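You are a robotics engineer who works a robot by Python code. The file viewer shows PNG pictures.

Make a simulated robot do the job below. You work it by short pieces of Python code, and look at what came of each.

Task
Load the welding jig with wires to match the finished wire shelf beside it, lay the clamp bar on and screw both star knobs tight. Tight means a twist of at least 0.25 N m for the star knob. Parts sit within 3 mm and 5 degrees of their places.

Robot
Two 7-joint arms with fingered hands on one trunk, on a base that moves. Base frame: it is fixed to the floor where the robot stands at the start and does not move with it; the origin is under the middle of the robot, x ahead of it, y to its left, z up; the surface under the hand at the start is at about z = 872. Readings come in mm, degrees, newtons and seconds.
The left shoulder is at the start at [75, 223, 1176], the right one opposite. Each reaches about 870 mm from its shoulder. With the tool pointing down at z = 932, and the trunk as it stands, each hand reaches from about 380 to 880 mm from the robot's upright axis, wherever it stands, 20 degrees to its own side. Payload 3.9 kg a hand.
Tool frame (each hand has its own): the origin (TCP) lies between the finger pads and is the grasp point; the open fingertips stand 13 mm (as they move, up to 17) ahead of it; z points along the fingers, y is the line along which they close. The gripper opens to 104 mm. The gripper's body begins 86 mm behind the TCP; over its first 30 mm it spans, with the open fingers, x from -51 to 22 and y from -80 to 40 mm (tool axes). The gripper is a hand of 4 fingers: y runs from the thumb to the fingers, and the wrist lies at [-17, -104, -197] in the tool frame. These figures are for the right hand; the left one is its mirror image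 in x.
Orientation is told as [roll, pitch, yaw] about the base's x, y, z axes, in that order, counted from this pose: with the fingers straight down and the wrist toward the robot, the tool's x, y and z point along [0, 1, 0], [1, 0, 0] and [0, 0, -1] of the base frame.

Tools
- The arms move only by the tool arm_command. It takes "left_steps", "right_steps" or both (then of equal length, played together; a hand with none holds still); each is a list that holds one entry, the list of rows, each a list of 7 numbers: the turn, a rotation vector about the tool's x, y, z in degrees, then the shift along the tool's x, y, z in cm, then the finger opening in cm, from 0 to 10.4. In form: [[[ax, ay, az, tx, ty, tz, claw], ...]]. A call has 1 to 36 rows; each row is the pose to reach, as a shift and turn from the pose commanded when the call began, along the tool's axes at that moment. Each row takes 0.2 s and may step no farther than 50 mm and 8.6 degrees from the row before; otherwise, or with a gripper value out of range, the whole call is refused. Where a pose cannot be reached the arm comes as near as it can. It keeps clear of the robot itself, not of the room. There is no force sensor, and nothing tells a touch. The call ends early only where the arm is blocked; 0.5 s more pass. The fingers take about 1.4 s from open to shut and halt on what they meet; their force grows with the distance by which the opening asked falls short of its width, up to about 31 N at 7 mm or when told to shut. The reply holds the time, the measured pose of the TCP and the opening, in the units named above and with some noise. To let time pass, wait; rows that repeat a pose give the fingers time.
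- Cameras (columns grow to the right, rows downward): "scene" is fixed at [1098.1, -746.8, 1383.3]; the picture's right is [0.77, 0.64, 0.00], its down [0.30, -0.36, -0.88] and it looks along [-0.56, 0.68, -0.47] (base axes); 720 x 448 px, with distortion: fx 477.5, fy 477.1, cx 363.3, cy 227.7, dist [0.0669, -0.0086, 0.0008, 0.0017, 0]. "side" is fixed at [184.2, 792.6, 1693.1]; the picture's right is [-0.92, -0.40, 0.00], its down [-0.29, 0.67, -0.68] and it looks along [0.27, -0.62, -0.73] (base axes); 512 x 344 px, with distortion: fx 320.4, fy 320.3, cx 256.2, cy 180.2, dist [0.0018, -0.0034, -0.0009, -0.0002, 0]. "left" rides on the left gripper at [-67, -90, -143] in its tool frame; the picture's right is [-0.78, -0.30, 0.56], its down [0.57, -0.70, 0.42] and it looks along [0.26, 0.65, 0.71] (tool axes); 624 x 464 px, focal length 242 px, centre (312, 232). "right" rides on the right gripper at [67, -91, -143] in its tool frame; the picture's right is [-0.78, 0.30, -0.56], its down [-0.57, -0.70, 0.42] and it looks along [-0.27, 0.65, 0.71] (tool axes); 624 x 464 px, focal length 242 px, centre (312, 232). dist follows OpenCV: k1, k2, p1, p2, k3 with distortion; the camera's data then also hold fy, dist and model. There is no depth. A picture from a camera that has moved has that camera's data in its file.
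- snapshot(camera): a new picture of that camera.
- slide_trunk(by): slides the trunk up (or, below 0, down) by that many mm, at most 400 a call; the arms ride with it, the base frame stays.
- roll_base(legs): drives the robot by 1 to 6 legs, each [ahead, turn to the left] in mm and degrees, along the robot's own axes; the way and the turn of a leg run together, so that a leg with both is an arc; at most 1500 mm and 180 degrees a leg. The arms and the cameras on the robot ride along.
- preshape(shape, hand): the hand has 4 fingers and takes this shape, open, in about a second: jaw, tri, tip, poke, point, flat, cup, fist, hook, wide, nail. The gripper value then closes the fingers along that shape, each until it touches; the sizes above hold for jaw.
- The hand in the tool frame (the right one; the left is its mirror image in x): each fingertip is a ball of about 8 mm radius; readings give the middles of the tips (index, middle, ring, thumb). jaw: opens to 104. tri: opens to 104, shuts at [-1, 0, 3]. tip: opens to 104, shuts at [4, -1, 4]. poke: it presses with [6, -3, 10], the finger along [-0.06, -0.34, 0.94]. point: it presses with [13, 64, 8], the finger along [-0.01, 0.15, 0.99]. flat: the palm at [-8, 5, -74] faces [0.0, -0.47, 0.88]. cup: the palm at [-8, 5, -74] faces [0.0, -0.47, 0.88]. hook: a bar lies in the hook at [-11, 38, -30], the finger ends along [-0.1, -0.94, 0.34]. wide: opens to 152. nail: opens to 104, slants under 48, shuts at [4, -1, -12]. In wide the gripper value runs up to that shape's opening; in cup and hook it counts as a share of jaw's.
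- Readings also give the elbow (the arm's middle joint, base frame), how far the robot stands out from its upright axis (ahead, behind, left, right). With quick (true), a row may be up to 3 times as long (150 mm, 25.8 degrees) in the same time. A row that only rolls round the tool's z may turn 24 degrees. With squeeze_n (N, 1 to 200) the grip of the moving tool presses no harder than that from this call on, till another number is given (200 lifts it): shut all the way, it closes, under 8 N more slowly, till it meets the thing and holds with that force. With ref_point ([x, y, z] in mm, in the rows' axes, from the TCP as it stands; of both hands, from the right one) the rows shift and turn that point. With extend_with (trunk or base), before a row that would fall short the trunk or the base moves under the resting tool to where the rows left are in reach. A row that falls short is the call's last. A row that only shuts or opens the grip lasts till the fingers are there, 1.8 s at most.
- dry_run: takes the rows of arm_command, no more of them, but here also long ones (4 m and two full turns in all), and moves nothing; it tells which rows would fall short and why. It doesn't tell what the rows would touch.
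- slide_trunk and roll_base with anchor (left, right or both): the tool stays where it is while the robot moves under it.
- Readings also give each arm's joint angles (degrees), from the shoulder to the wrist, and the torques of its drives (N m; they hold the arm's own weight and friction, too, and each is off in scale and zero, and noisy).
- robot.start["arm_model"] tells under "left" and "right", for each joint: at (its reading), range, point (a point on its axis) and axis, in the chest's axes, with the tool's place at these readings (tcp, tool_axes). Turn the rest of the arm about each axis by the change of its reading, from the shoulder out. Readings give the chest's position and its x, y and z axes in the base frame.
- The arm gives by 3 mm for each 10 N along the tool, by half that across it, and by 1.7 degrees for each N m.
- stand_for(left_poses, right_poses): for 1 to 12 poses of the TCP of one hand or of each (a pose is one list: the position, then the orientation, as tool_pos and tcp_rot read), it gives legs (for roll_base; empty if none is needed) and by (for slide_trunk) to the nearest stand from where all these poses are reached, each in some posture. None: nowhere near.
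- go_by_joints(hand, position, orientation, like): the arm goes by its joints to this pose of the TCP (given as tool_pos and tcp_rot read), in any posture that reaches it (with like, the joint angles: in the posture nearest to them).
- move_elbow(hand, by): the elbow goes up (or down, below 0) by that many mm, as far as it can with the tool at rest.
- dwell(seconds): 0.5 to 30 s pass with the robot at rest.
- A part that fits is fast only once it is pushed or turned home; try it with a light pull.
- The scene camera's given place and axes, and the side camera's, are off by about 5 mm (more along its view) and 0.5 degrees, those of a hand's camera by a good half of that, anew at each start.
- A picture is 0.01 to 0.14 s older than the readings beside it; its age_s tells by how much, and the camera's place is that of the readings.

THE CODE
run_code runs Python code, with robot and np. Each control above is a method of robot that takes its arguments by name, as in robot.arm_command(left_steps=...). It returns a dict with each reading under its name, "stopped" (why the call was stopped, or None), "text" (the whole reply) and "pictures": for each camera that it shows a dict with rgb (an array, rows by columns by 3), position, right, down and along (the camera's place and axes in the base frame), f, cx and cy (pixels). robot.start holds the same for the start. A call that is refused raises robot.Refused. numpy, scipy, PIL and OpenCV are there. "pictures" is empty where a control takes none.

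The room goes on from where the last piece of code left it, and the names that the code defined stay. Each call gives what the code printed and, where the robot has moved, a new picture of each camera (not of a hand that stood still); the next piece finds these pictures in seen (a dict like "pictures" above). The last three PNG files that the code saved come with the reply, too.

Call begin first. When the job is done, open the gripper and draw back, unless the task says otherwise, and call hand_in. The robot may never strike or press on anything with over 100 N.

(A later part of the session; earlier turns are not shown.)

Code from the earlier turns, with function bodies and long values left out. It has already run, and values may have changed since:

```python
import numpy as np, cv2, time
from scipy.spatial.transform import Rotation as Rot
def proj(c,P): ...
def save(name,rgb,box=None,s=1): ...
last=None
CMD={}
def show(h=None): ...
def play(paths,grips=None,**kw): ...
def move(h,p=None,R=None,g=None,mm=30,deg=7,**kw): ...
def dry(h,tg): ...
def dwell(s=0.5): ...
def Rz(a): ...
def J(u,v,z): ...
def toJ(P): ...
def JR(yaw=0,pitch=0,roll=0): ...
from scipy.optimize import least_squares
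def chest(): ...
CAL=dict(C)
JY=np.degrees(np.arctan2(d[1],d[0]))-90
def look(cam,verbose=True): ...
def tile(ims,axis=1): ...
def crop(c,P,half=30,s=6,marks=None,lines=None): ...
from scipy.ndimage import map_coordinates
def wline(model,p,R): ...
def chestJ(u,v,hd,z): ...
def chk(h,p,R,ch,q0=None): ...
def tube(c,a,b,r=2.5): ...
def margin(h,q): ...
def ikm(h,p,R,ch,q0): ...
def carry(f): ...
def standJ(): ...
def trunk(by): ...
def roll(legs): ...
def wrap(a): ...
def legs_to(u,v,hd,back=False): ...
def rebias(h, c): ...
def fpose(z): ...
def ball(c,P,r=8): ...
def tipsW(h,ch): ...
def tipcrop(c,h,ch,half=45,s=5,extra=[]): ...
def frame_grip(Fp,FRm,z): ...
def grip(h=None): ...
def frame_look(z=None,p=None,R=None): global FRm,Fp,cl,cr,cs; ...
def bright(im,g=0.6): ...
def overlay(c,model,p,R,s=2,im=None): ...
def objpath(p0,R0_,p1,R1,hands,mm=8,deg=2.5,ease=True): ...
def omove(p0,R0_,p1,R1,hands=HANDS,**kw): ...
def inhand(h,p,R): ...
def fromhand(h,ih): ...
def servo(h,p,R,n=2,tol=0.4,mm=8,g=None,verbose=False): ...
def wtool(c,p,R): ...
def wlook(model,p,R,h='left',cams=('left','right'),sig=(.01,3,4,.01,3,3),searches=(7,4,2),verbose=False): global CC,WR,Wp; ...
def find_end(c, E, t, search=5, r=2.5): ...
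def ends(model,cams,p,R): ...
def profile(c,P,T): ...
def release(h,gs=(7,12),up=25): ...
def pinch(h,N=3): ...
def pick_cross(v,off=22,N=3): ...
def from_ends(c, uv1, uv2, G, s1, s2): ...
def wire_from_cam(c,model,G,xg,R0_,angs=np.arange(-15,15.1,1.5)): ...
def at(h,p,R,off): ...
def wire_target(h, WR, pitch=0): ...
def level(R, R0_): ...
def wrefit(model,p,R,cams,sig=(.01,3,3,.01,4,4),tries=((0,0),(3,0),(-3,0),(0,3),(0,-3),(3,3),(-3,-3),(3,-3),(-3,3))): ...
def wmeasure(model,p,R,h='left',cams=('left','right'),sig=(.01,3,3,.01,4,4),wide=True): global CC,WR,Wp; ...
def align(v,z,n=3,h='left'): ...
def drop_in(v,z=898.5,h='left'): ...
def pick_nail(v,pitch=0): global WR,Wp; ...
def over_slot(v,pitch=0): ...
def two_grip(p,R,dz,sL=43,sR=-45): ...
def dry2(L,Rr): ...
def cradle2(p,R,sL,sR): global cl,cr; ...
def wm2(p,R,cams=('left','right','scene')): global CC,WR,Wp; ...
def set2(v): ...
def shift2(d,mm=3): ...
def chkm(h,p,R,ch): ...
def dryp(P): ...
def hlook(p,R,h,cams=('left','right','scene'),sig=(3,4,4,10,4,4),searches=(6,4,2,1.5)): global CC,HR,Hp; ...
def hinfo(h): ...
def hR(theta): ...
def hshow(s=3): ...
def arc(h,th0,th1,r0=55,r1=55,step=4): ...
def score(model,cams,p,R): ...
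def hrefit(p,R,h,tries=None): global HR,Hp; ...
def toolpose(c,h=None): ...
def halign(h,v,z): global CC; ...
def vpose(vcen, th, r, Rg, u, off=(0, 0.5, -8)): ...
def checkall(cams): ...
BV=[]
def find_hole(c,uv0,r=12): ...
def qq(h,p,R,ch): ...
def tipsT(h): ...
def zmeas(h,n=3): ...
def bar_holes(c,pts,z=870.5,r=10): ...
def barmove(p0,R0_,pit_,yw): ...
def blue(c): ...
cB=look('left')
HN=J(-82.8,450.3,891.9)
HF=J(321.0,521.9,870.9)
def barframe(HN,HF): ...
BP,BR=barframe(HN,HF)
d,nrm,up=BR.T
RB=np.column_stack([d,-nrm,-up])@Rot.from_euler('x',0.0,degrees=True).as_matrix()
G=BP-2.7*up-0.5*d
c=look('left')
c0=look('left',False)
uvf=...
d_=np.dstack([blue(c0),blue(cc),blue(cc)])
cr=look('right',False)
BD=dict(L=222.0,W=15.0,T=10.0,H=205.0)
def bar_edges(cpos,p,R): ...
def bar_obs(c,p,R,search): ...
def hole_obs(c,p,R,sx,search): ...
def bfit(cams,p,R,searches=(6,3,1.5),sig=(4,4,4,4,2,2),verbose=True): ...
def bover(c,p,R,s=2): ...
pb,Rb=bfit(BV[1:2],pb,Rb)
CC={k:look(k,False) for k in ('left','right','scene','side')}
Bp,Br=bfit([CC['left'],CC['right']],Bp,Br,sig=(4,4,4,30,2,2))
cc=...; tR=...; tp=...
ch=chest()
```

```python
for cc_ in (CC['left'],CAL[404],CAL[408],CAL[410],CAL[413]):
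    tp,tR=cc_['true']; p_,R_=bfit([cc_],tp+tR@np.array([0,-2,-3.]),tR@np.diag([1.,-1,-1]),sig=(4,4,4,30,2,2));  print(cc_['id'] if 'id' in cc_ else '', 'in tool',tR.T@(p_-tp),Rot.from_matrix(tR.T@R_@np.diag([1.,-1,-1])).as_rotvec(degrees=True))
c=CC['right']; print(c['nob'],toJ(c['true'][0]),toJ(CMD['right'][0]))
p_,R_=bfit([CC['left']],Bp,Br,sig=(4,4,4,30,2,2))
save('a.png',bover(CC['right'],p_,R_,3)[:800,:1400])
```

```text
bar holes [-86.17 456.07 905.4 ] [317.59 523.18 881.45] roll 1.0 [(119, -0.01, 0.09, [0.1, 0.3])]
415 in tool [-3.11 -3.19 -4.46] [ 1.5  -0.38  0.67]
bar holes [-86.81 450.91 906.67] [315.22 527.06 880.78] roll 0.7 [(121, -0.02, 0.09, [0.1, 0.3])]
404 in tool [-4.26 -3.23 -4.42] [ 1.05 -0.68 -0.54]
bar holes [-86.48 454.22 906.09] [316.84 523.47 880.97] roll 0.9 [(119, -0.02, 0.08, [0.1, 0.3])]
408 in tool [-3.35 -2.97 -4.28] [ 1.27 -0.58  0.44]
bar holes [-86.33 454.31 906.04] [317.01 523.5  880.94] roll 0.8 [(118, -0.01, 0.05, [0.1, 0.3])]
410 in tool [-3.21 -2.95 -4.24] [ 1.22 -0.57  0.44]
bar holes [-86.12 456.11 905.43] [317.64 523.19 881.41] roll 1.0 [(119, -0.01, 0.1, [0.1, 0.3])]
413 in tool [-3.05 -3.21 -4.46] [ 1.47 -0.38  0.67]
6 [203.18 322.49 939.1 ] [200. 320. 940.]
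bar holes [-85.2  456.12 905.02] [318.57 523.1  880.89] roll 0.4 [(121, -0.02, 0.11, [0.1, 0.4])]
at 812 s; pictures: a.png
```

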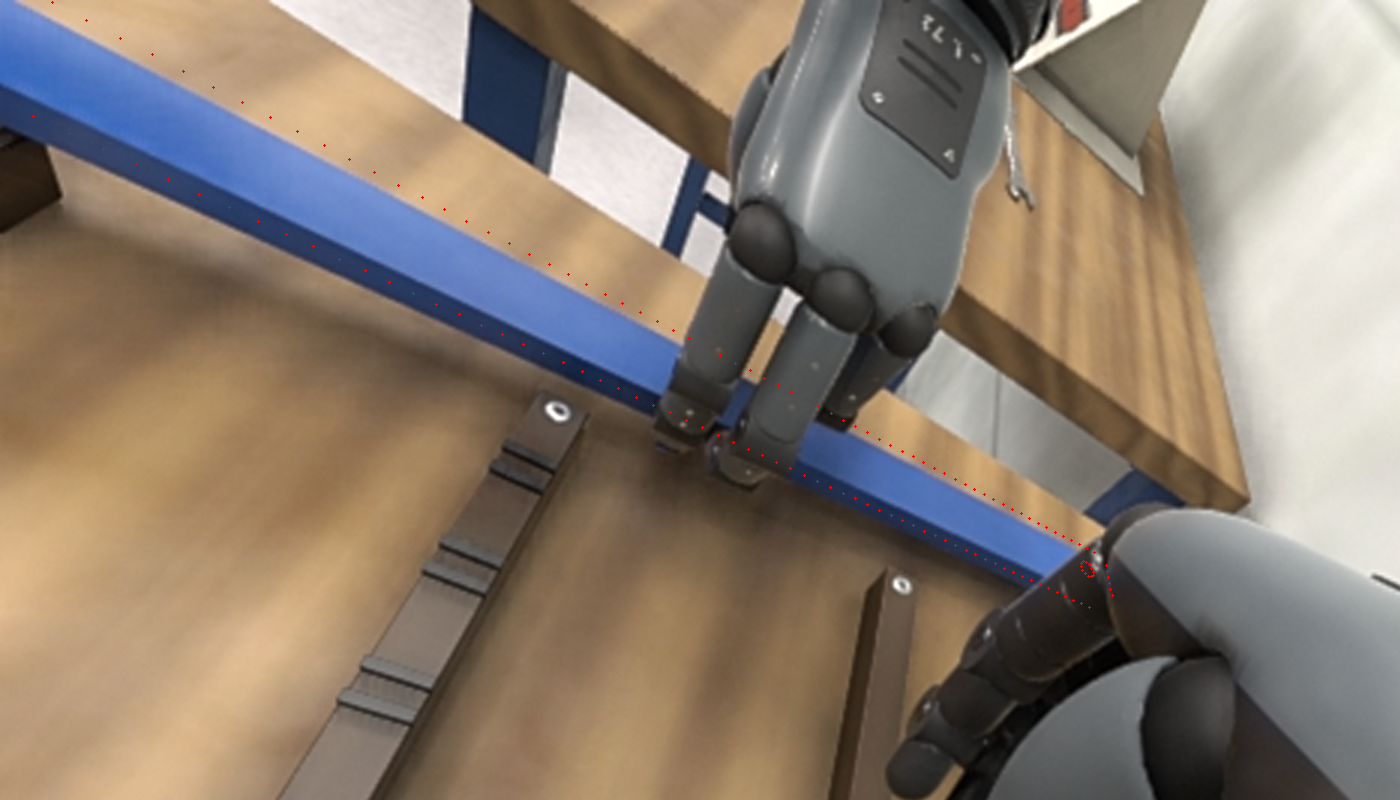

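```python
BD['T']=11.2
Bp,Br=bfit([CC['left'],CC['right'],CC['side'],CC['scene']],Bp,Br,sig=(4,4,4,30,2,2))
tp,tR=CC['left']['true']; print('in tool',tR.T@(Bp-tp))
BIN=(tR.T@(Bp-tp),tR.T@Br)
move('right',J(200,200,1000),JR(75,0,0),mm=25)
move('right',J(150,-150,1000),JR(80,0,0),mm=35)
def blook(cams=('left','right','scene','side'),p=None,R=None,searches=(8,4,2,1.5)):
    global CC,Bp,Br,BIN
    CC={k:look(k,False) for k in cams}; tp,tR=CC['left']['true']
    if p is None: p,R=tp+tR@BIN[0],tR@BIN[1]
    Bp,Br=bfit(list(CC.values()),p,R,searches=searches,sig=(3,3,3,5,2,2)); BIN=(tR.T@(Bp-tp),tR.T@Br)
    print('  in tool',BIN[0],Rot.from_matrix(BIN[1]@np.diag([1.,-1,-1])).as_rotvec(degrees=True),'w',last['left_gripper_width'],'screws',[c.get('nob') for c in CC.values()])
blook()
yawb=np.degrees(np.arctan2(Br[1,0],Br[0,0]))
p1=Bp.copy(); p1[2]=915
omove(Bp,Br,p1,Rz(yawb),hands=['left'],mm=5,deg=0.8); dwell(0.8); blook()
```

```text
bar holes [-81.26 454.63 901.69] [322.49 522.15 878.7 ] roll -0.3 [(123, -0.01, 0.11, [0.2, 0.0]), (99, -0.0, 0.09, []), (66, -0.02, 0.22, [-0.1, 0.3]), (117, 0.02, 0.09, [])]
in tool [ 1.66 -1.14 -1.46]
bar holes [-82.27 446.5  901.56] [319.05 527.62 880.14] roll -0.6 [(124, 0.11, 0.14, [-0.1, 0.2]), (122, 0.15, 0.18, []), (85, -0.02, 0.05, []), (62, -0.05, 0.2, [0.3, 0.2])]
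  in tool [-0.84 -1.74 -2.12] [-0.26  0.1  -1.39] w 21.6 screws [4, 12, None, None]
bar holes [-80.74 448.35 913.37] [321.22 529.1  916.41] roll 1.4 [(126, 0.04, 0.11, [0.1, -0.1]), (117, 0.01, 0.11, []), (93, 0.15, 0.2, []), (68, 0.16, 0.16, [-0.0, -0.1])]
  in tool [ 0.6  -1.21 -1.69] [ 1.31  0.41 -1.21] w 21.2 screws [6, 12, None, None]
at 820 s; pictures: scene, right, left, side
```

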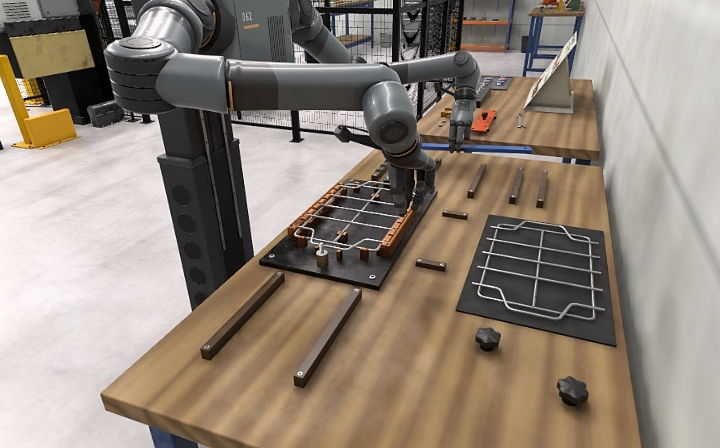

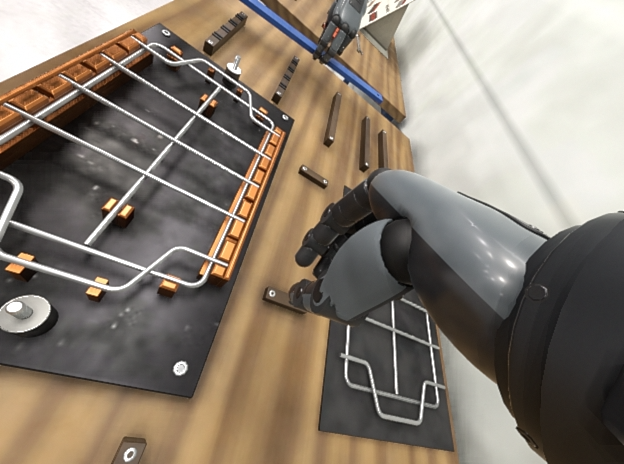

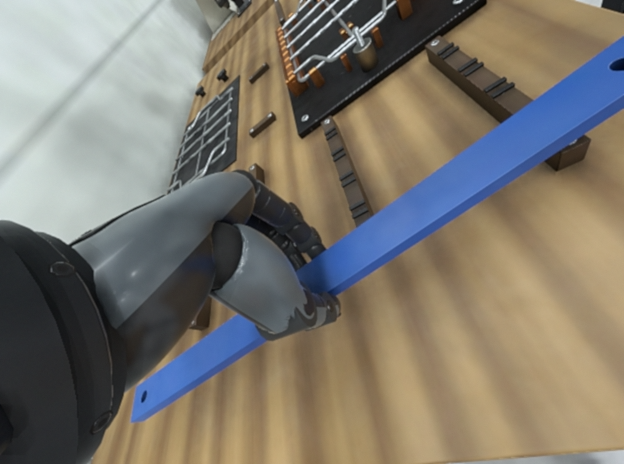

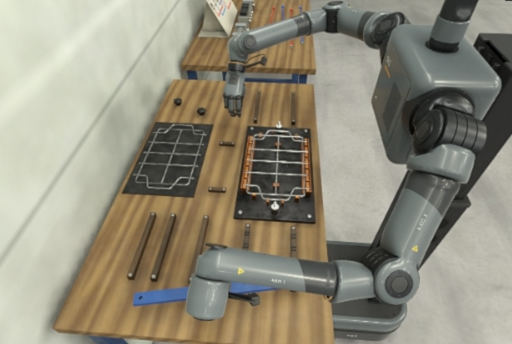

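```python
rebias('left',CC['left'])
p1=Bp.copy(); p1[2]=950; yawb=np.degrees(np.arctan2(Br[1,0],Br[0,0]))
omove(Bp,Br,p1,Rz(yawb),hands=['left'],mm=6,deg=0.8)
omove(p1,Rz(yawb),J(0,0,950),Rz(JY+90),hands=['left'],mm=16,deg=2.6); dwell(0.8); blook(); show()
save('a.png',tile([bover(CC['left'],Bp,Br,1.5),bover(CC['right'],Bp,Br,1.5)]))
```

```text
bar holes [  -8.81 -207.73  949.15] [  4.08 202.03 943.85] roll -1.0 [(119, -0.05, 0.18, [-0.0, 0.1]), (80, 0.16, 0.22, []), (100, -0.04, 0.25, []), (114, -0.11, 0.16, [])]
  in tool [ 0.09 -1.07 -1.7 ] [ 0.39 -0.65  0.41] w 21.8 screws [6, 13, None, None]
left pos [452.9   3.3 945.6] rot [0.0, -1.6, 17.5] w 21.8 q [ 12.1   2.6 -65.8 109.  -23.8 -95.4  63.5] elb [ 112.6  211.9 1016.2]
right pos [644.4 -85.5 999.4] rot [0.1, 0.0, 98.6] w 10.1 q [ 43.2  73.1 -46.8 100.5 110.1 -61.9 -54.2] elb [ 403.1 -404.8 1251.8]
at 834 s; pictures: scene, left, side, a.png
```

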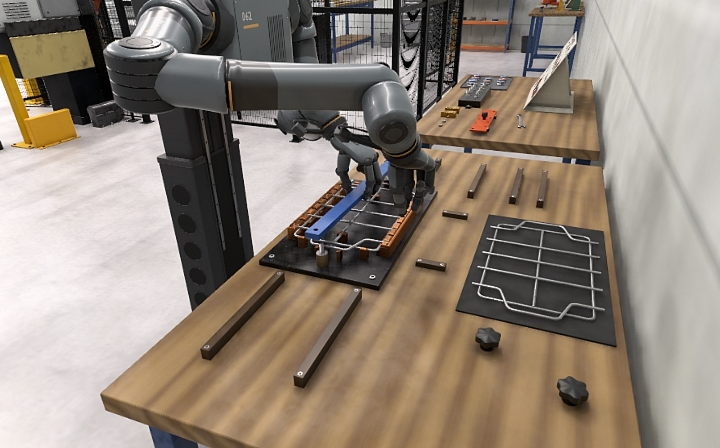

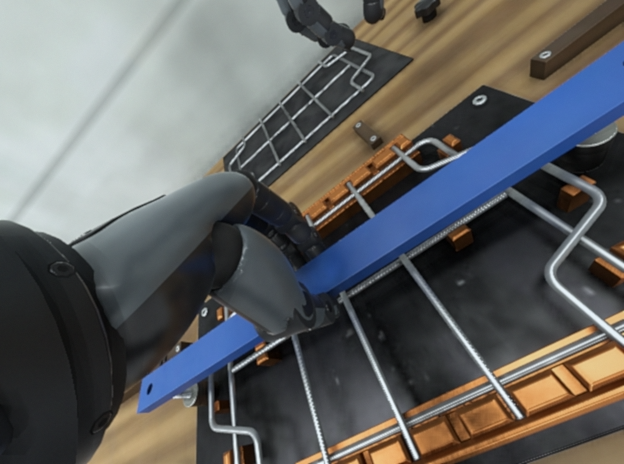

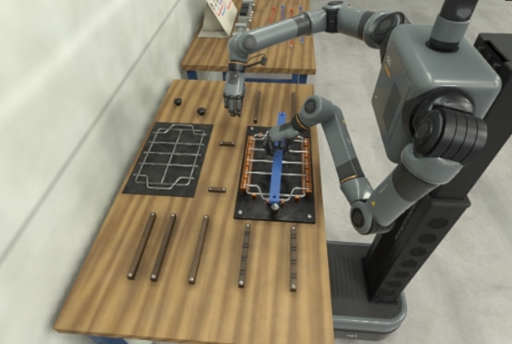

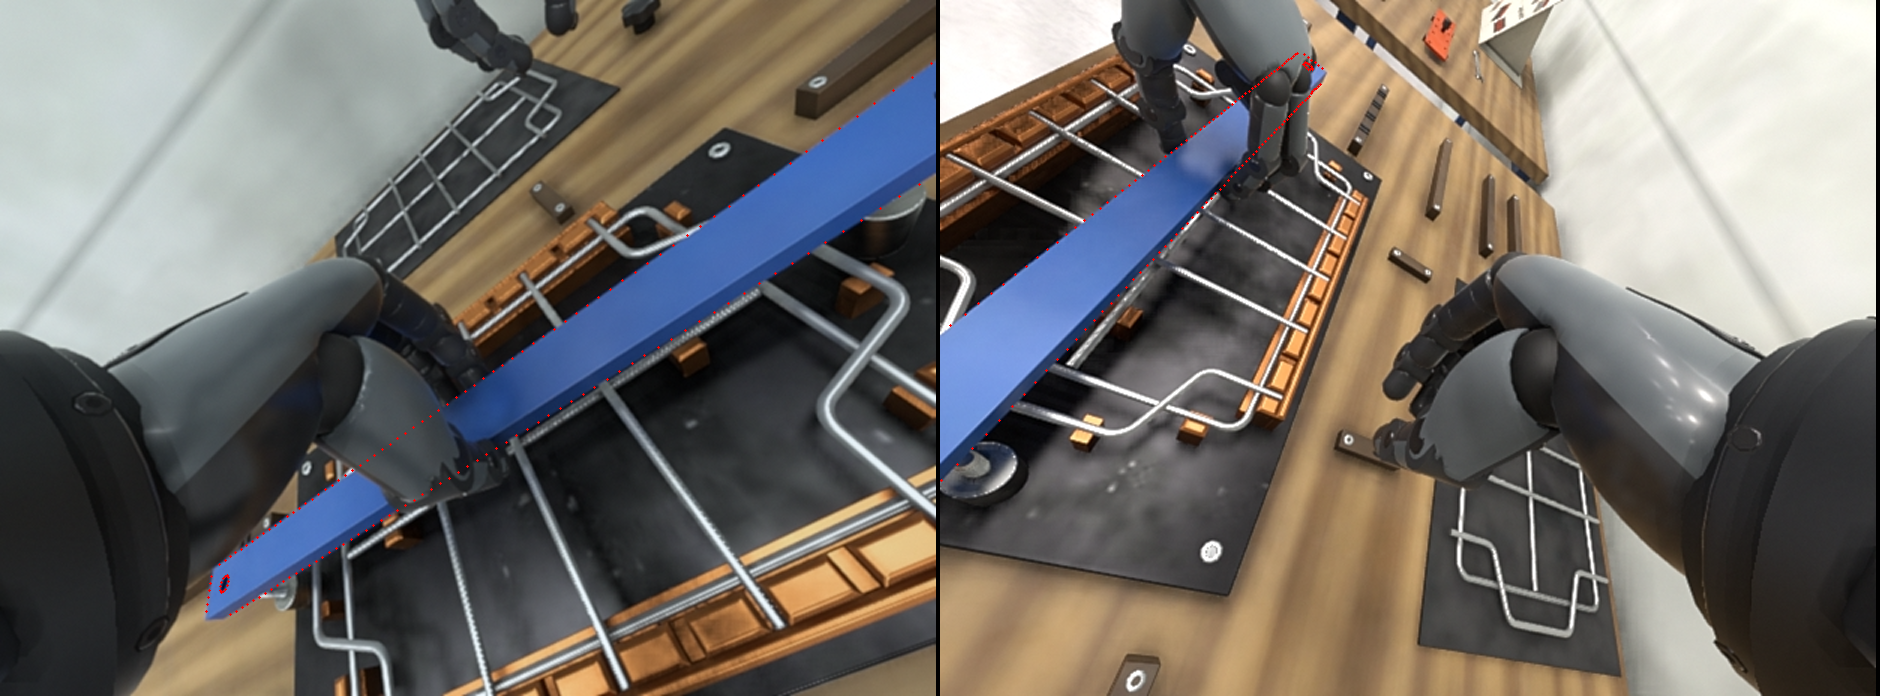

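```python
move('right',J(105,-185,985),JR(60,0,0),mm=15)
rebias('left',CC['left'])
def bgo(zR,zL,uR=0,uL=0,dv=0,mm=2.5,deg=0.4):
    a=J(uR,-205+dv,zR); b=J(uL,205+dv,zL); p1,R1=barframe(a,b)
    # keep the present roll
    R1=Rot.from_rotvec(np.cross(Br[:,0],R1[:,0])).as_matrix()@Br
    omove(Bp,Br,p1,R1,hands=['left'],mm=mm,deg=deg)
dwell(0.5); blook()
bgo(938,951); dwell(0.8); blook()
def bshow():
    ims=[]
    for k,sx,half,s in (('right',-1,40,7),('scene',-1,25,11),('left',1,30,9),('side',1,18,15)):
        c=CC[k]; ims.append(crop(c,J(0,sx*205,925),half,s,lines=None) if False else cropb(c,J(0,sx*205,925),half,s))
    save('a.png',np.vstack([tile(ims[:2])[:540,:1100],tile(ims[2:])[:540,:1100]]) if False else tile(ims))
def cropb(c,P,half,s):
    uv=proj(c,P); x0=int(round(uv[0]-half)); y0=int(round(uv[1]-half)); im=np.pad(c['rgb'],((200,200),(200,200),(0,0)))[y0+200:y0+200+2*half,x0+200:x0+200+2*half]
    s=460/(2*half); im=cv2.resize(im,None,fx=s,fy=s,interpolation=cv2.INTER_CUBIC)
    th=np.linspace(0,2*np.pi,16,endpoint=False)
    for k in (-1,1):
        for pts,col in ((Bp+np.c_[k*205+4.5*np.cos(th),4.5*np.sin(th),0*th]@Br.T,(255,0,0)),(np.array([J(3*np.cos(t),k*205+3*np.sin(t),920) for t in th]),(0,255,0))):
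            for q in proj(c,pts): cv2.circle(im,(int(round((q[0]-x0+.5)*s-.5)),int(round((q[1]-y0+.5)*s-.5))),1,col,-1)
    return im
bshow()
```

```text
bar holes [  -9.46 -207.17  949.01] [  4.15 202.57 943.89] roll -1.9 [(113, -0.02, 0.15, [0.1, -0.1]), (111, 0.01, 0.18, [0.8, -0.1]), (80, -0.16, 0.25, []), (116, -0.14, 0.18, [])]
  in tool [ 0.81 -1.06 -1.61] [-0.36 -0.65  0.49] w 21.8 screws [6, 8, None, None]
bar holes [   1.94 -204.87  937.83] [ -0.39 204.92 950.79] roll -0.1 [(118, -0.15, 0.18, [0.0, -0.3]), (107, -0.11, 0.17, [0.1, 0.0]), (78, -0.04, 0.18, []), (113, -0.13, 0.15, [])]
  in tool [ 0.39 -0.88 -1.63] [ 1.41 -0.51  0.33] w 21.8 screws [6, 8, None, None]
at 839 s; pictures: scene, right, left, side, a.png
```

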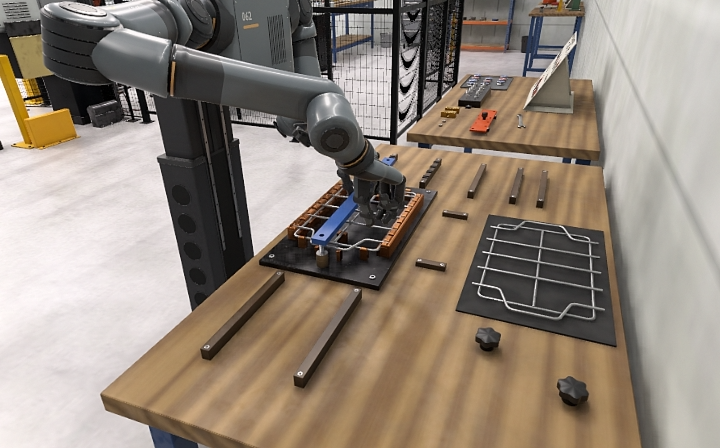

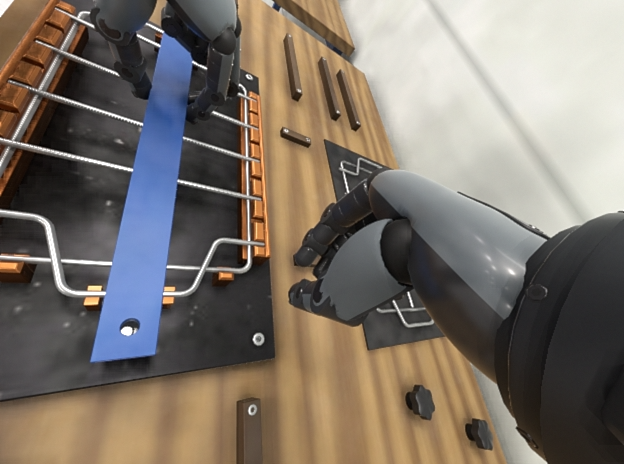

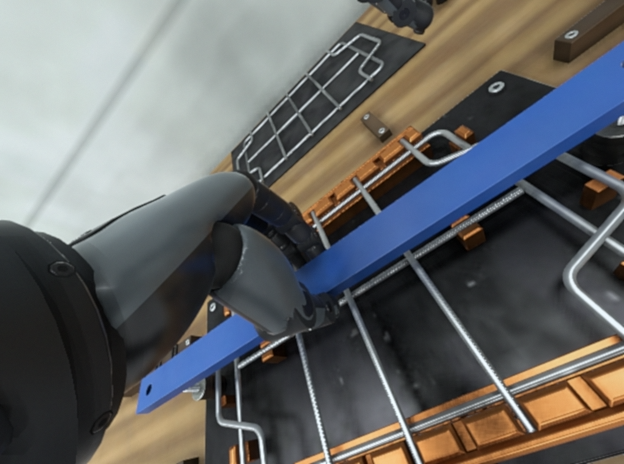

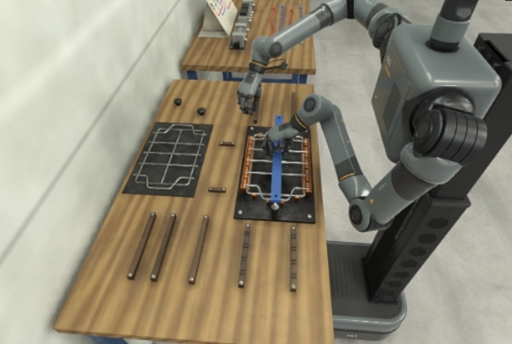

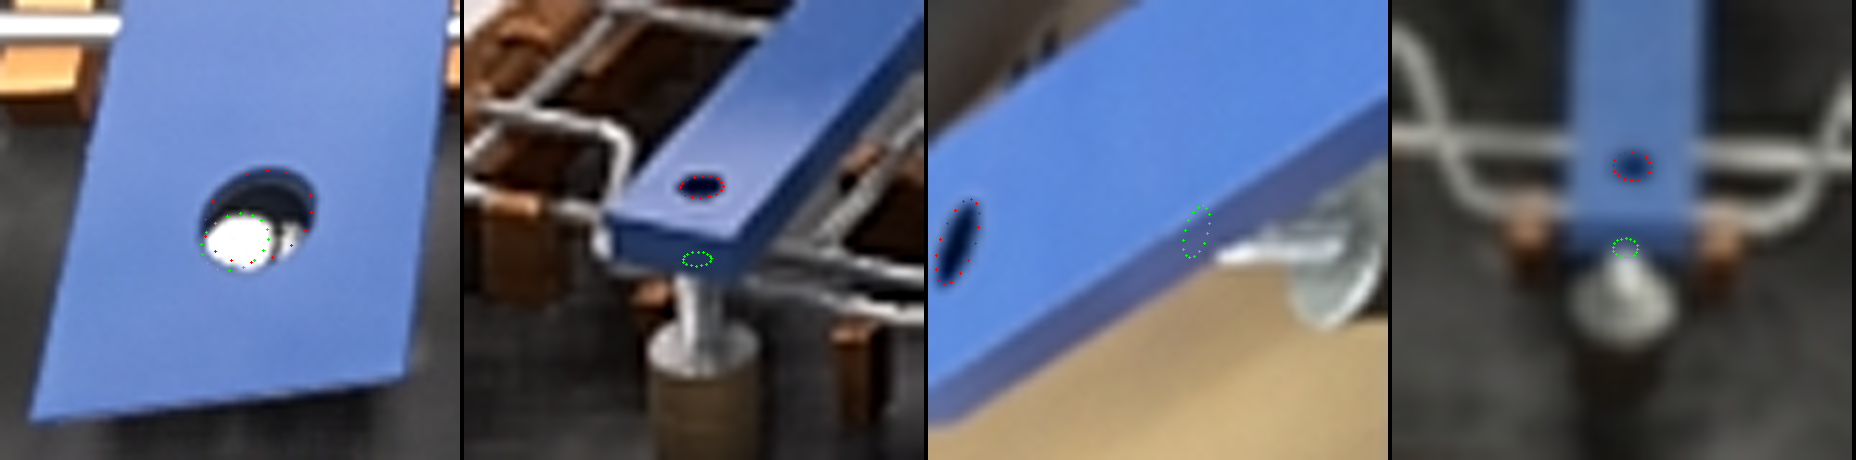

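```python
def herr():
    E=toJ(np.array([Bp-205*Br[:,0],Bp+205*Br[:,0]])); return E-np.array([[0,-205,0],[0,205,0]])
for it in range(4):
    bgo(933.5,947,mm=1.5,deg=0.3); dwell(0.5); blook(searches=(4,2,1.5)); e=herr()
    if np.hypot(*e[0,:2])<1.0: break
if np.hypot(*e[0,:2])<1.0:
    bgo(923,937,mm=2.5,deg=0.3); dwell(0.5); blook(searches=(6,3,2,1.5))
bshow()
```

```text
bar holes [  -0.81 -205.    933.82] [  0.42 204.79 946.83] roll 0.5 [(112, -0.14, 0.17, [0.1, -0.4]), (105, -0.1, 0.21, [0.0, -0.1]), (81, 0.03, 0.14, []), (113, -0.12, 0.14, [])]
  in tool [ 0.12 -0.76 -1.62] [ 2.05 -0.51  0.3 ] w 21.8 screws [6, 8, None, None]
bar holes [  -0.4  -204.77  923.26] [  0.69 204.99 937.19] roll 0.7 [(116, -0.13, 0.18, [-0.0, -0.4]), (104, -0.14, 0.21, [0.3, 0.1]), (75, -0.01, 0.12, []), (112, -0.13, 0.16, [])]
  in tool [ 0.32 -0.75 -1.69] [ 2.12 -0.9   0.26] w 21.8 screws [6, 8, None, None]
at 844 s; pictures: scene, left, side, a.png
```

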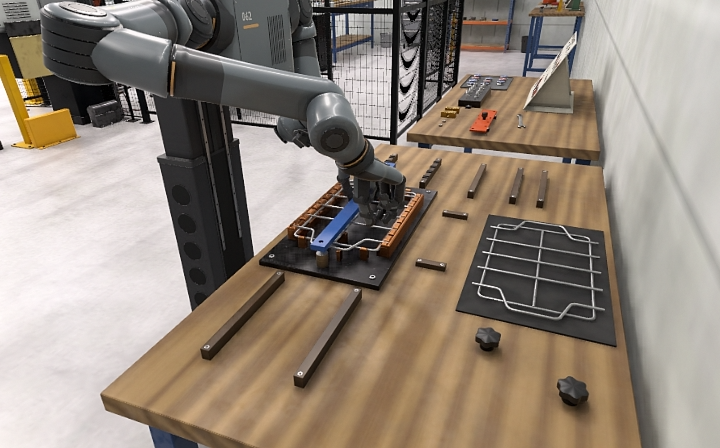

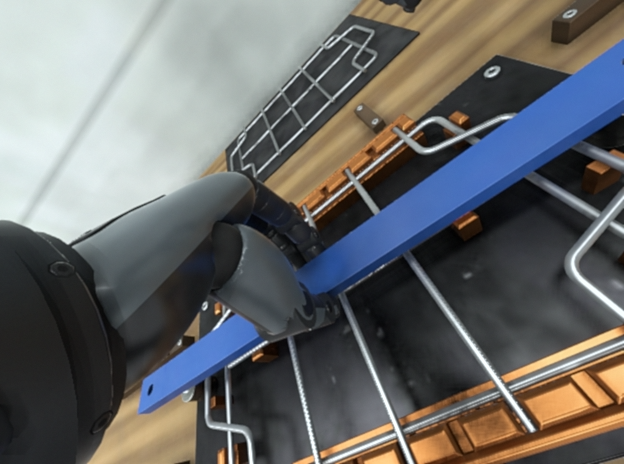

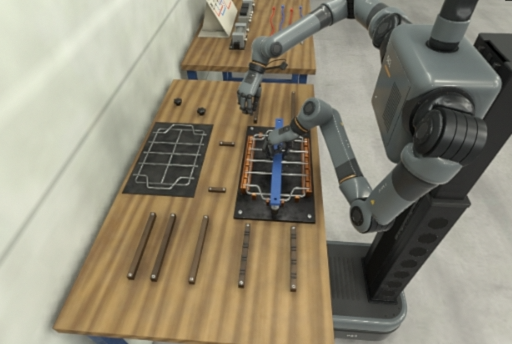

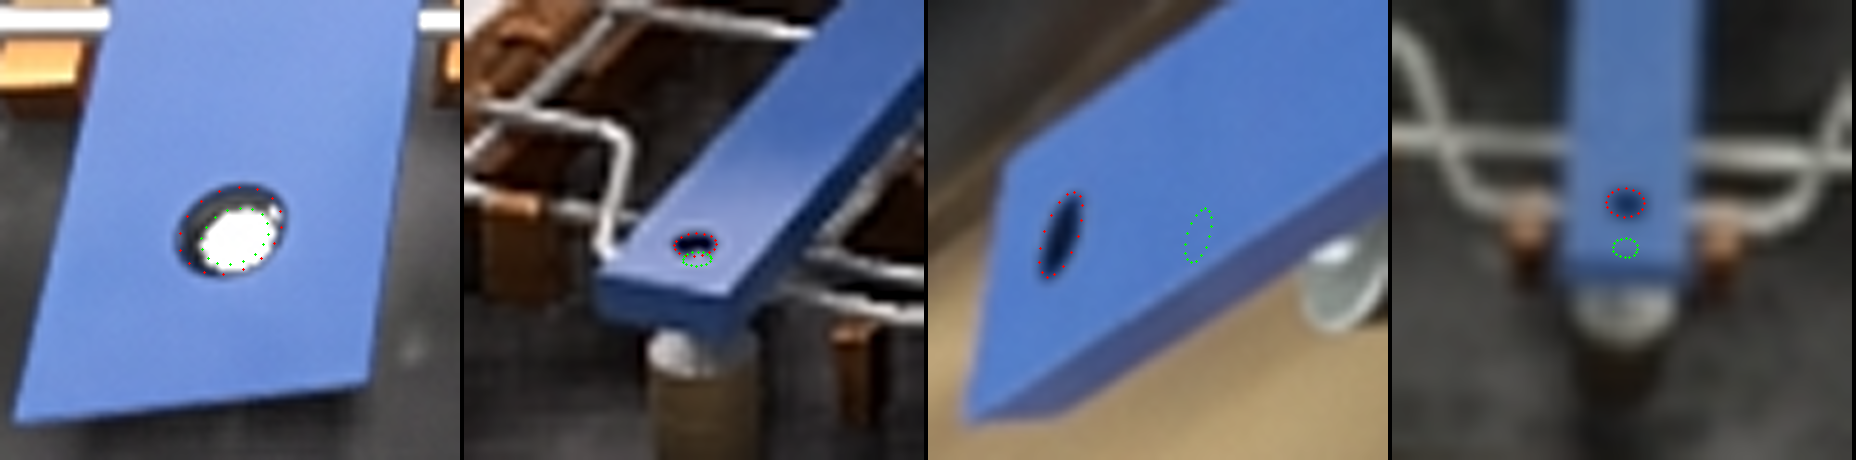

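```python
for it in range(4):
    bgo(922,933.3,mm=1.5,deg=0.25); dwell(0.5); blook(searches=(4,2,1.5)); e=herr()
    if np.hypot(*e[1,:2])<1.0: break
if np.hypot(*e[1,:2])<1.0:
    bgo(920,922,mm=2,deg=0.25); dwell(0.5); blook(searches=(6,3,2,1.5))
bshow()
```

```text
bar holes [   1.21 -204.89  921.02] [ -0.41 204.9  934.27] roll 0.3 [(116, -0.13, 0.2, [-0.0, -0.4]), (105, -0.14, 0.19, [-0.1, 0.2]), (75, 0.01, 0.13, []), (110, -0.15, 0.18, [])]
  in tool [ 0.18 -0.78 -1.57] [ 1.79 -0.53  0.36] w 21.8 screws [4, 8, None, None]
bar holes [   0.23 -205.27  911.13] [ -2.06 204.18 932.23] roll -0.1 [(114, -0.19, 0.23, []), (103, -0.11, 0.15, [-0.4, 0.1]), (72, 0.0, 0.13, []), (110, -0.12, 0.16, [])]
  in tool [-0.33 -1.05 -2.1 ] [1.41 2.08 0.19] w 22.0 screws [4, 9, None, None]
at 848 s; pictures: scene, left, side, a.png
```

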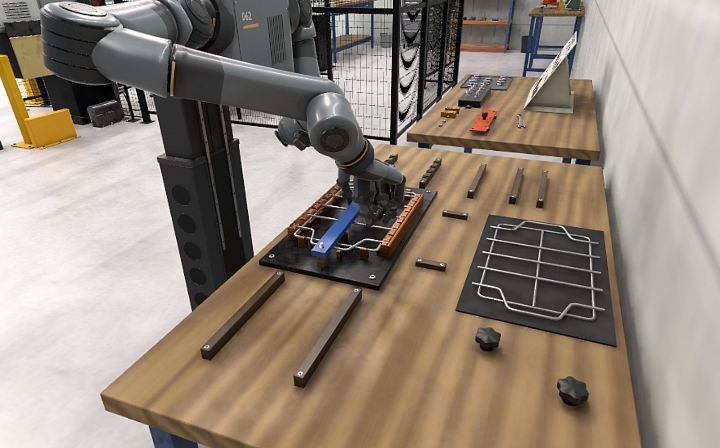

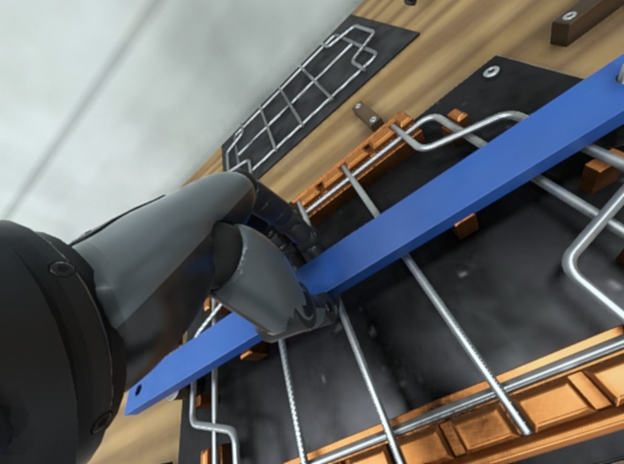

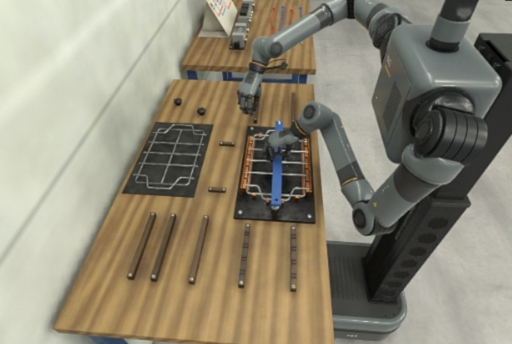

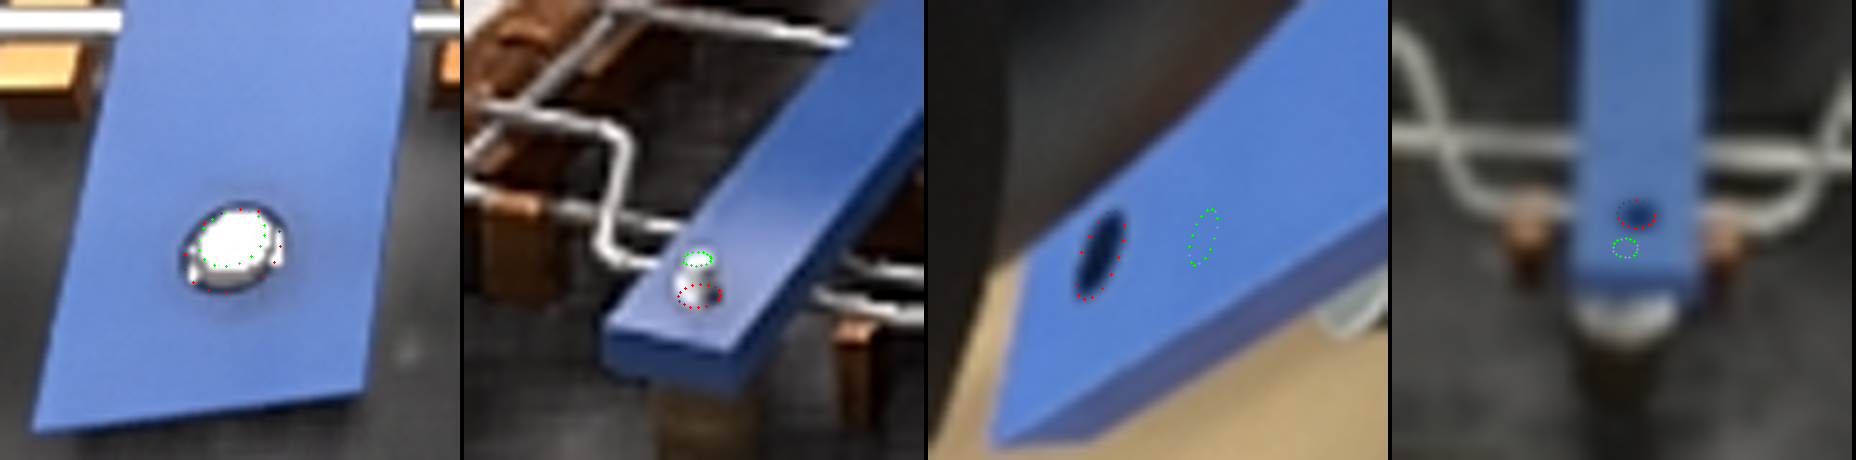

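```python
for it in range(3):
    e=herr()
    if e[1,2]<928: break
    Q=Rz(-np.degrees((0.6-e[1,0])/410)); pv=Bp-205*Br[:,0]; dv=Rz(JY)@np.array([0,np.clip(-e[1,1],-0.6,0.6),0])
    omove(Bp,Br,pv+Q@(Bp-pv)+dv,Q@Br,hands=['left'],mm=0.4,deg=0.1); dwell(0.8)
    blook(searches=(8,4,2,1.5))
bshow(); print(np.round(last['left_joint torques'],1))
```

```text
bar holes [  -0.29 -204.46  915.05] [  1.26 205.44 924.18] roll -0.3 [(115, -0.23, 0.24, [0.2, -0.1]), (104, -0.14, 0.21, [-0.2, 0.0]), (72, 0.03, 0.16, []), (111, -0.14, 0.15, [])]
  in tool [ 0.17 -0.89 -1.23] [1.18 0.32 0.23] w 22.1 screws [4, 9, None, None]
[10.7 -8.8  2.8  8.  -2.   0.5 -0. ]
at 851 s; pictures: scene, side, a.png
```

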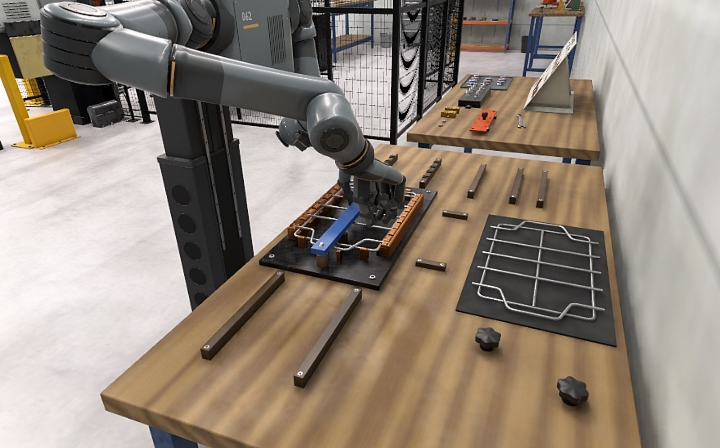

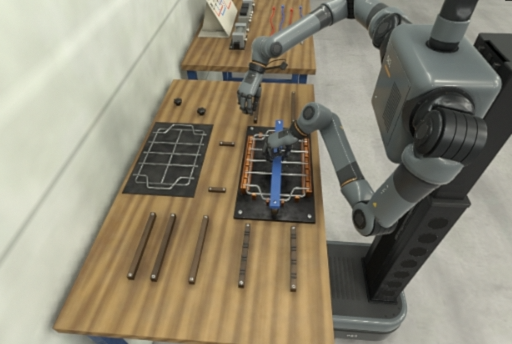

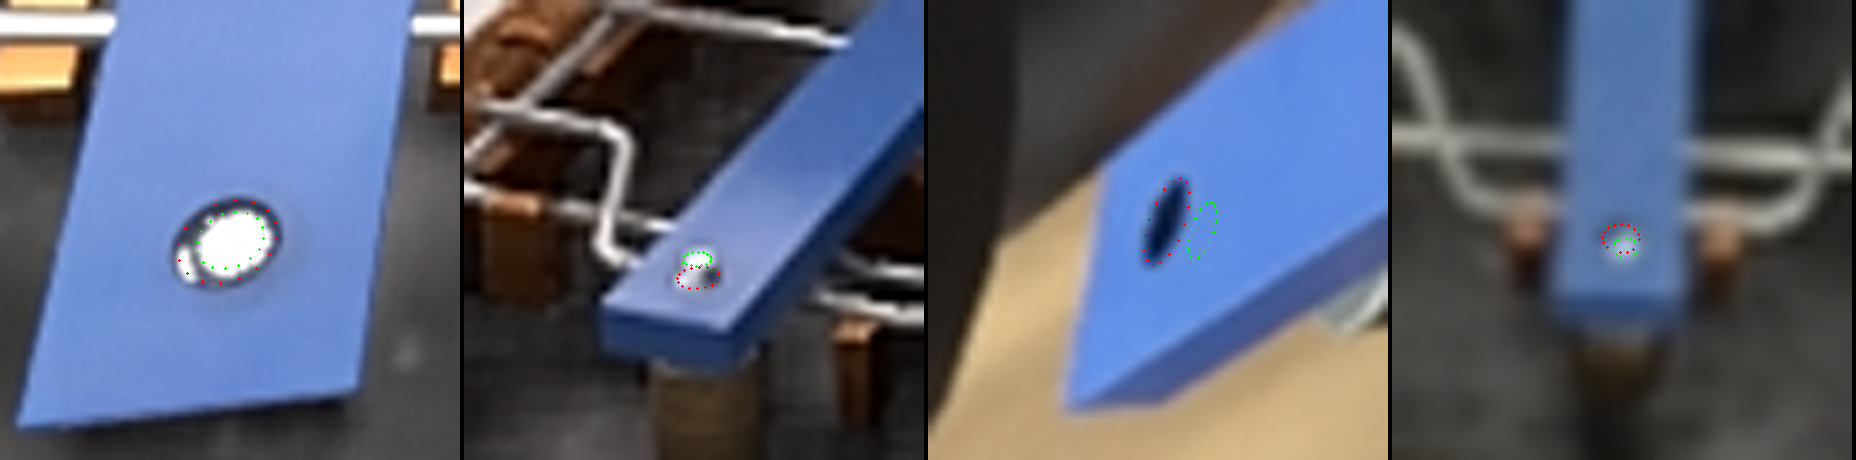

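```python
bgo(914.5,914.5,mm=1.2,deg=0.25); dwell(0.6); blook(searches=(6,3,2,1.5)); print(np.round(last['left_joint torques'],1),toJ(CC['left']['true'][0]))
e=herr()
assert e[:,2].max()<919
for sq in (7,4,2):
    play({'left':[CMD['left']]*4},{'left':0},squeeze_n=sq); print(sq,last['left_gripper_width'])
blook(searches=(6,3,2,1.5))
play({'left':[CMD['left']]*4},{'left':32}); play({'left':[CMD['left']]*3},{'left':42})
move('left',CMD['left'][0]+[0,0,25],mm=4); move('left',CMD['left'][0]+[0,0,45],mm=12); dwell(0.6)
blook(p=J(0,0,910.5),R=Rz(JY+90)); bshow()
o=checkall(list(CC.values()))
```

```text
bar holes [  -0.08 -205.16  916.61] [  1.01 204.83 913.87] roll -0.2 [(117, -0.21, 0.25, [1.4, -1.5]), (105, -0.13, 0.23, [-0.1, -0.1]), (73, 0.01, 0.19, []), (113, -0.14, 0.16, [])]
  in tool [ 0.38 -0.92 -1.33] [1.3  0.21 0.2 ] w 22.1 screws [4, 9, None, None]
[10.6 -8.6  2.6  8.2 -1.8  0.7  0. ] [  1.42  -0.56 913.94]
7 22.8
4 23.3
2 24.2
bar holes [  -0.57 -205.28  910.16] [  0.28 204.72 911.24] roll -0.3 [(121, -0.25, 0.34, [1.5, -1.1]), (107, -0.1, 0.24, [-0.3, -0.4]), (75, 0.04, 0.15, []), (115, -0.14, 0.15, [])]
  in tool [ 0.36 -1.78  3.88] [1.26 0.75 0.19] w 24.2 screws [4, 9, None, None]
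bar holes [  -0.58 -205.36  910.81] [  0.31 204.64 911.39] roll 0.7 [(135, -0.34, 0.37, [-0.7, 1.7, 1.3, -0.8]), (156, -0.08, 0.15, [-0.2, -0.0, 0.0, 0.9]), (89, 0.17, 0.2, []), (119, -0.13, 0.15, [])]
  in tool [ 1.5  -2.81 72.27] [2.11 0.72 0.14] w 42.0 screws [7, 8, None, None]
handle J [ -0.24 119.86 897.23] rot [179.65   0.08 179.76] dx [-0.24 -0.14  0.23  0.35 -0.08 -0.24] sd [0.38 0.42 0.39 0.58 0.27 0.36] {467: (36, -0.07, 0.23), 468: (40, 0.03, 0.16), 469: (24, 0.08, 0.43), 470: (61, 0.11, 0.26)}
handle J [   0.58 -119.94  896.72] rot [  -0.34    0.11 -179.98] dx [ 0.58  0.06 -0.28  0.34 -0.11  0.02] sd [0.2  0.19 0.41 0.72 0.28 0.15] {467: (62, 0.1, 0.14), 468: (54, -0.12, 0.28), 469: (59, -0.07, 0.36), 470: (25, -0.49, 0.49)}
cross J [ -0.   -60.74 897.15] rot [ 0.   -0.05 -0.1 ] dx [-0.   -0.74  0.15  0.   -0.05 -0.1 ] sd [3.   0.19 0.32 3.   0.28 0.17] {467: (44, -0.1, 0.11), 468: (43, 0.01, 0.11), 469: (40, 0.09, 0.3), 470: (42, 0.83, 0.91)}
cross J [ -0.    -0.68 897.15] rot [ 0.   -0.23 -0.17] dx [-0.   -0.68  0.15  0.   -0.23 -0.17] sd [3.   0.24 0.34 3.   0.3  0.21] {467: (44, 0.02, 0.11), 468: (45, 0.01, 0.22), 469: (29, -0.09, 0.29), 470: (46, -0.07, 0.33)}
cross J [  0.    59.49 897.23] rot [-0.    0.11 -0.05] dx [ 0.   -0.51  0.23 -0.    0.11 -0.05] sd [3.   0.36 0.34 3.   0.3  0.33] {467: (21, -0.01, 0.1), 468: (46, 0.0, 0.11), 469: (27, -0.17, 0.3), 470: (46, -0.02, 0.32)}
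frame J [ -0.14  -0.08 891.92] rot [ 0.12 -0.46 -0.06] dx [-0.14 -0.08 -0.08  0.12 -0.46 -0.06] sd [0.17 0.23 0.23 0.11 0.19 0.11] {467: (87, 0.23, 0.36), 468: (100, -0.01, 0.32), 469: (105, -0.12, 0.4), 470: (68, -0.38, 0.64)}
at 863 s; pictures: scene, left, side, a.png
```

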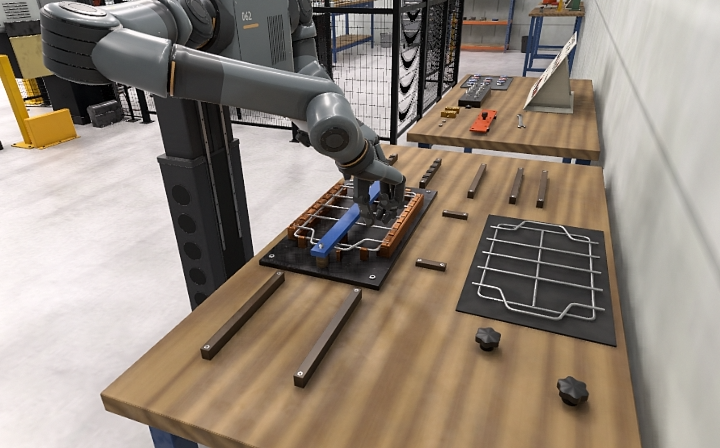

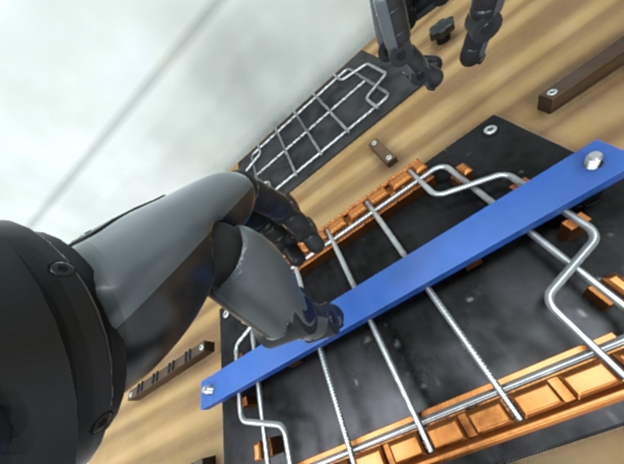

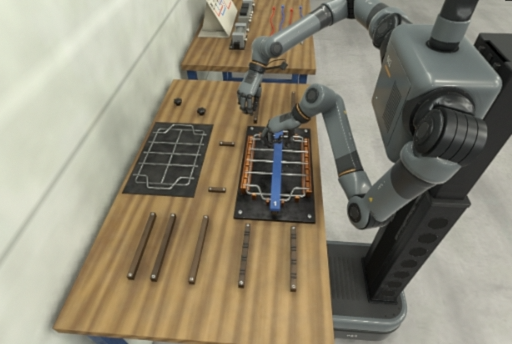

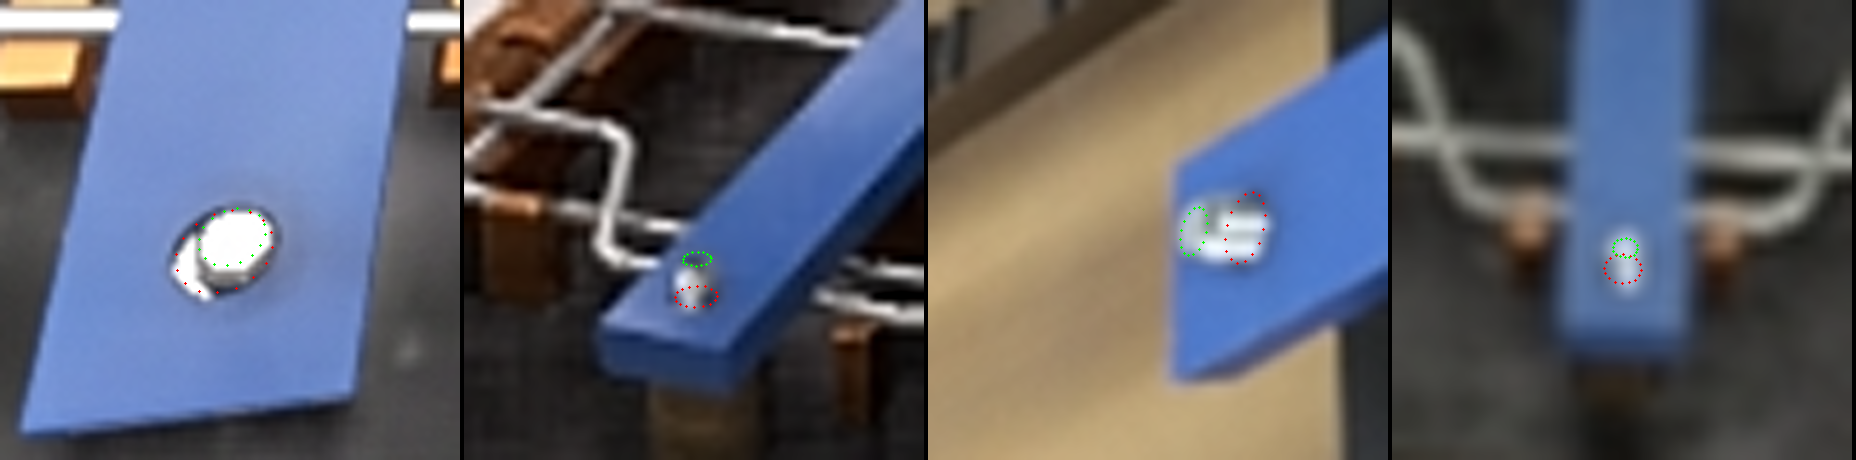

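```python
move('left',J(20,150,1030),JR(-20,0,0),mm=25)
tg=[(J(200,-250,1000),JR(30,0,0)),(J(280,-330,960),JR(10,0,0))]
print(dry('right',tg))
KV=[]
for t in tg:
    move('right',*t,mm=25); dwell(0.6); KV.append(look('right'))
K1=J(336,-312,880); K2=J(456,-376,880)
save('a.png',tile([crop(c,K,30,8) for c in KV for K in (K1,K2)])); show()
```

```text
every row is in reach
right fingertips at the last pose, as now bent (base frame): [[832.0, -201.0, 955.0], [840.0, -219.0, 955.0], [832.0, -245.0, 1013.0], [810.0, -222.0, 956.0]]
img 471 right screws ['A', 'r6', 's0', 's1', 's2', 's3', 'f0'] corr [-0.12 -0.14 -0.58 -0.03  0.05 -0.05] true-cmd(J) [-0.21  0.39 -0.83] [-0.01 -0.1  -0.11]
img 472 right screws [] corr [0. 0. 0. 0. 0. 0.] true-cmd(J) [-0.09  0.35 -1.  ] [0.03 0.22 0.08]
left pos [ 423.2  155.2 1030.1] rot [0.3, -0.2, -1.4] w 42.0 q [  8.1  22.9 -42.1 139.7   3.8 -96.4  32.8] elb [  71.3  313.3 1026.9]
right pos [ 823.4 -215.2  958. ] rot [0.1, 0.3, 29.0] w 10.1 q [ 44.9  68.9 -55.8  76.6  77.4 -39.1   7.9] elb [ 417.8 -392.4 1242.9]
at 870 s; pictures: scene, right, left, side, a.png
```

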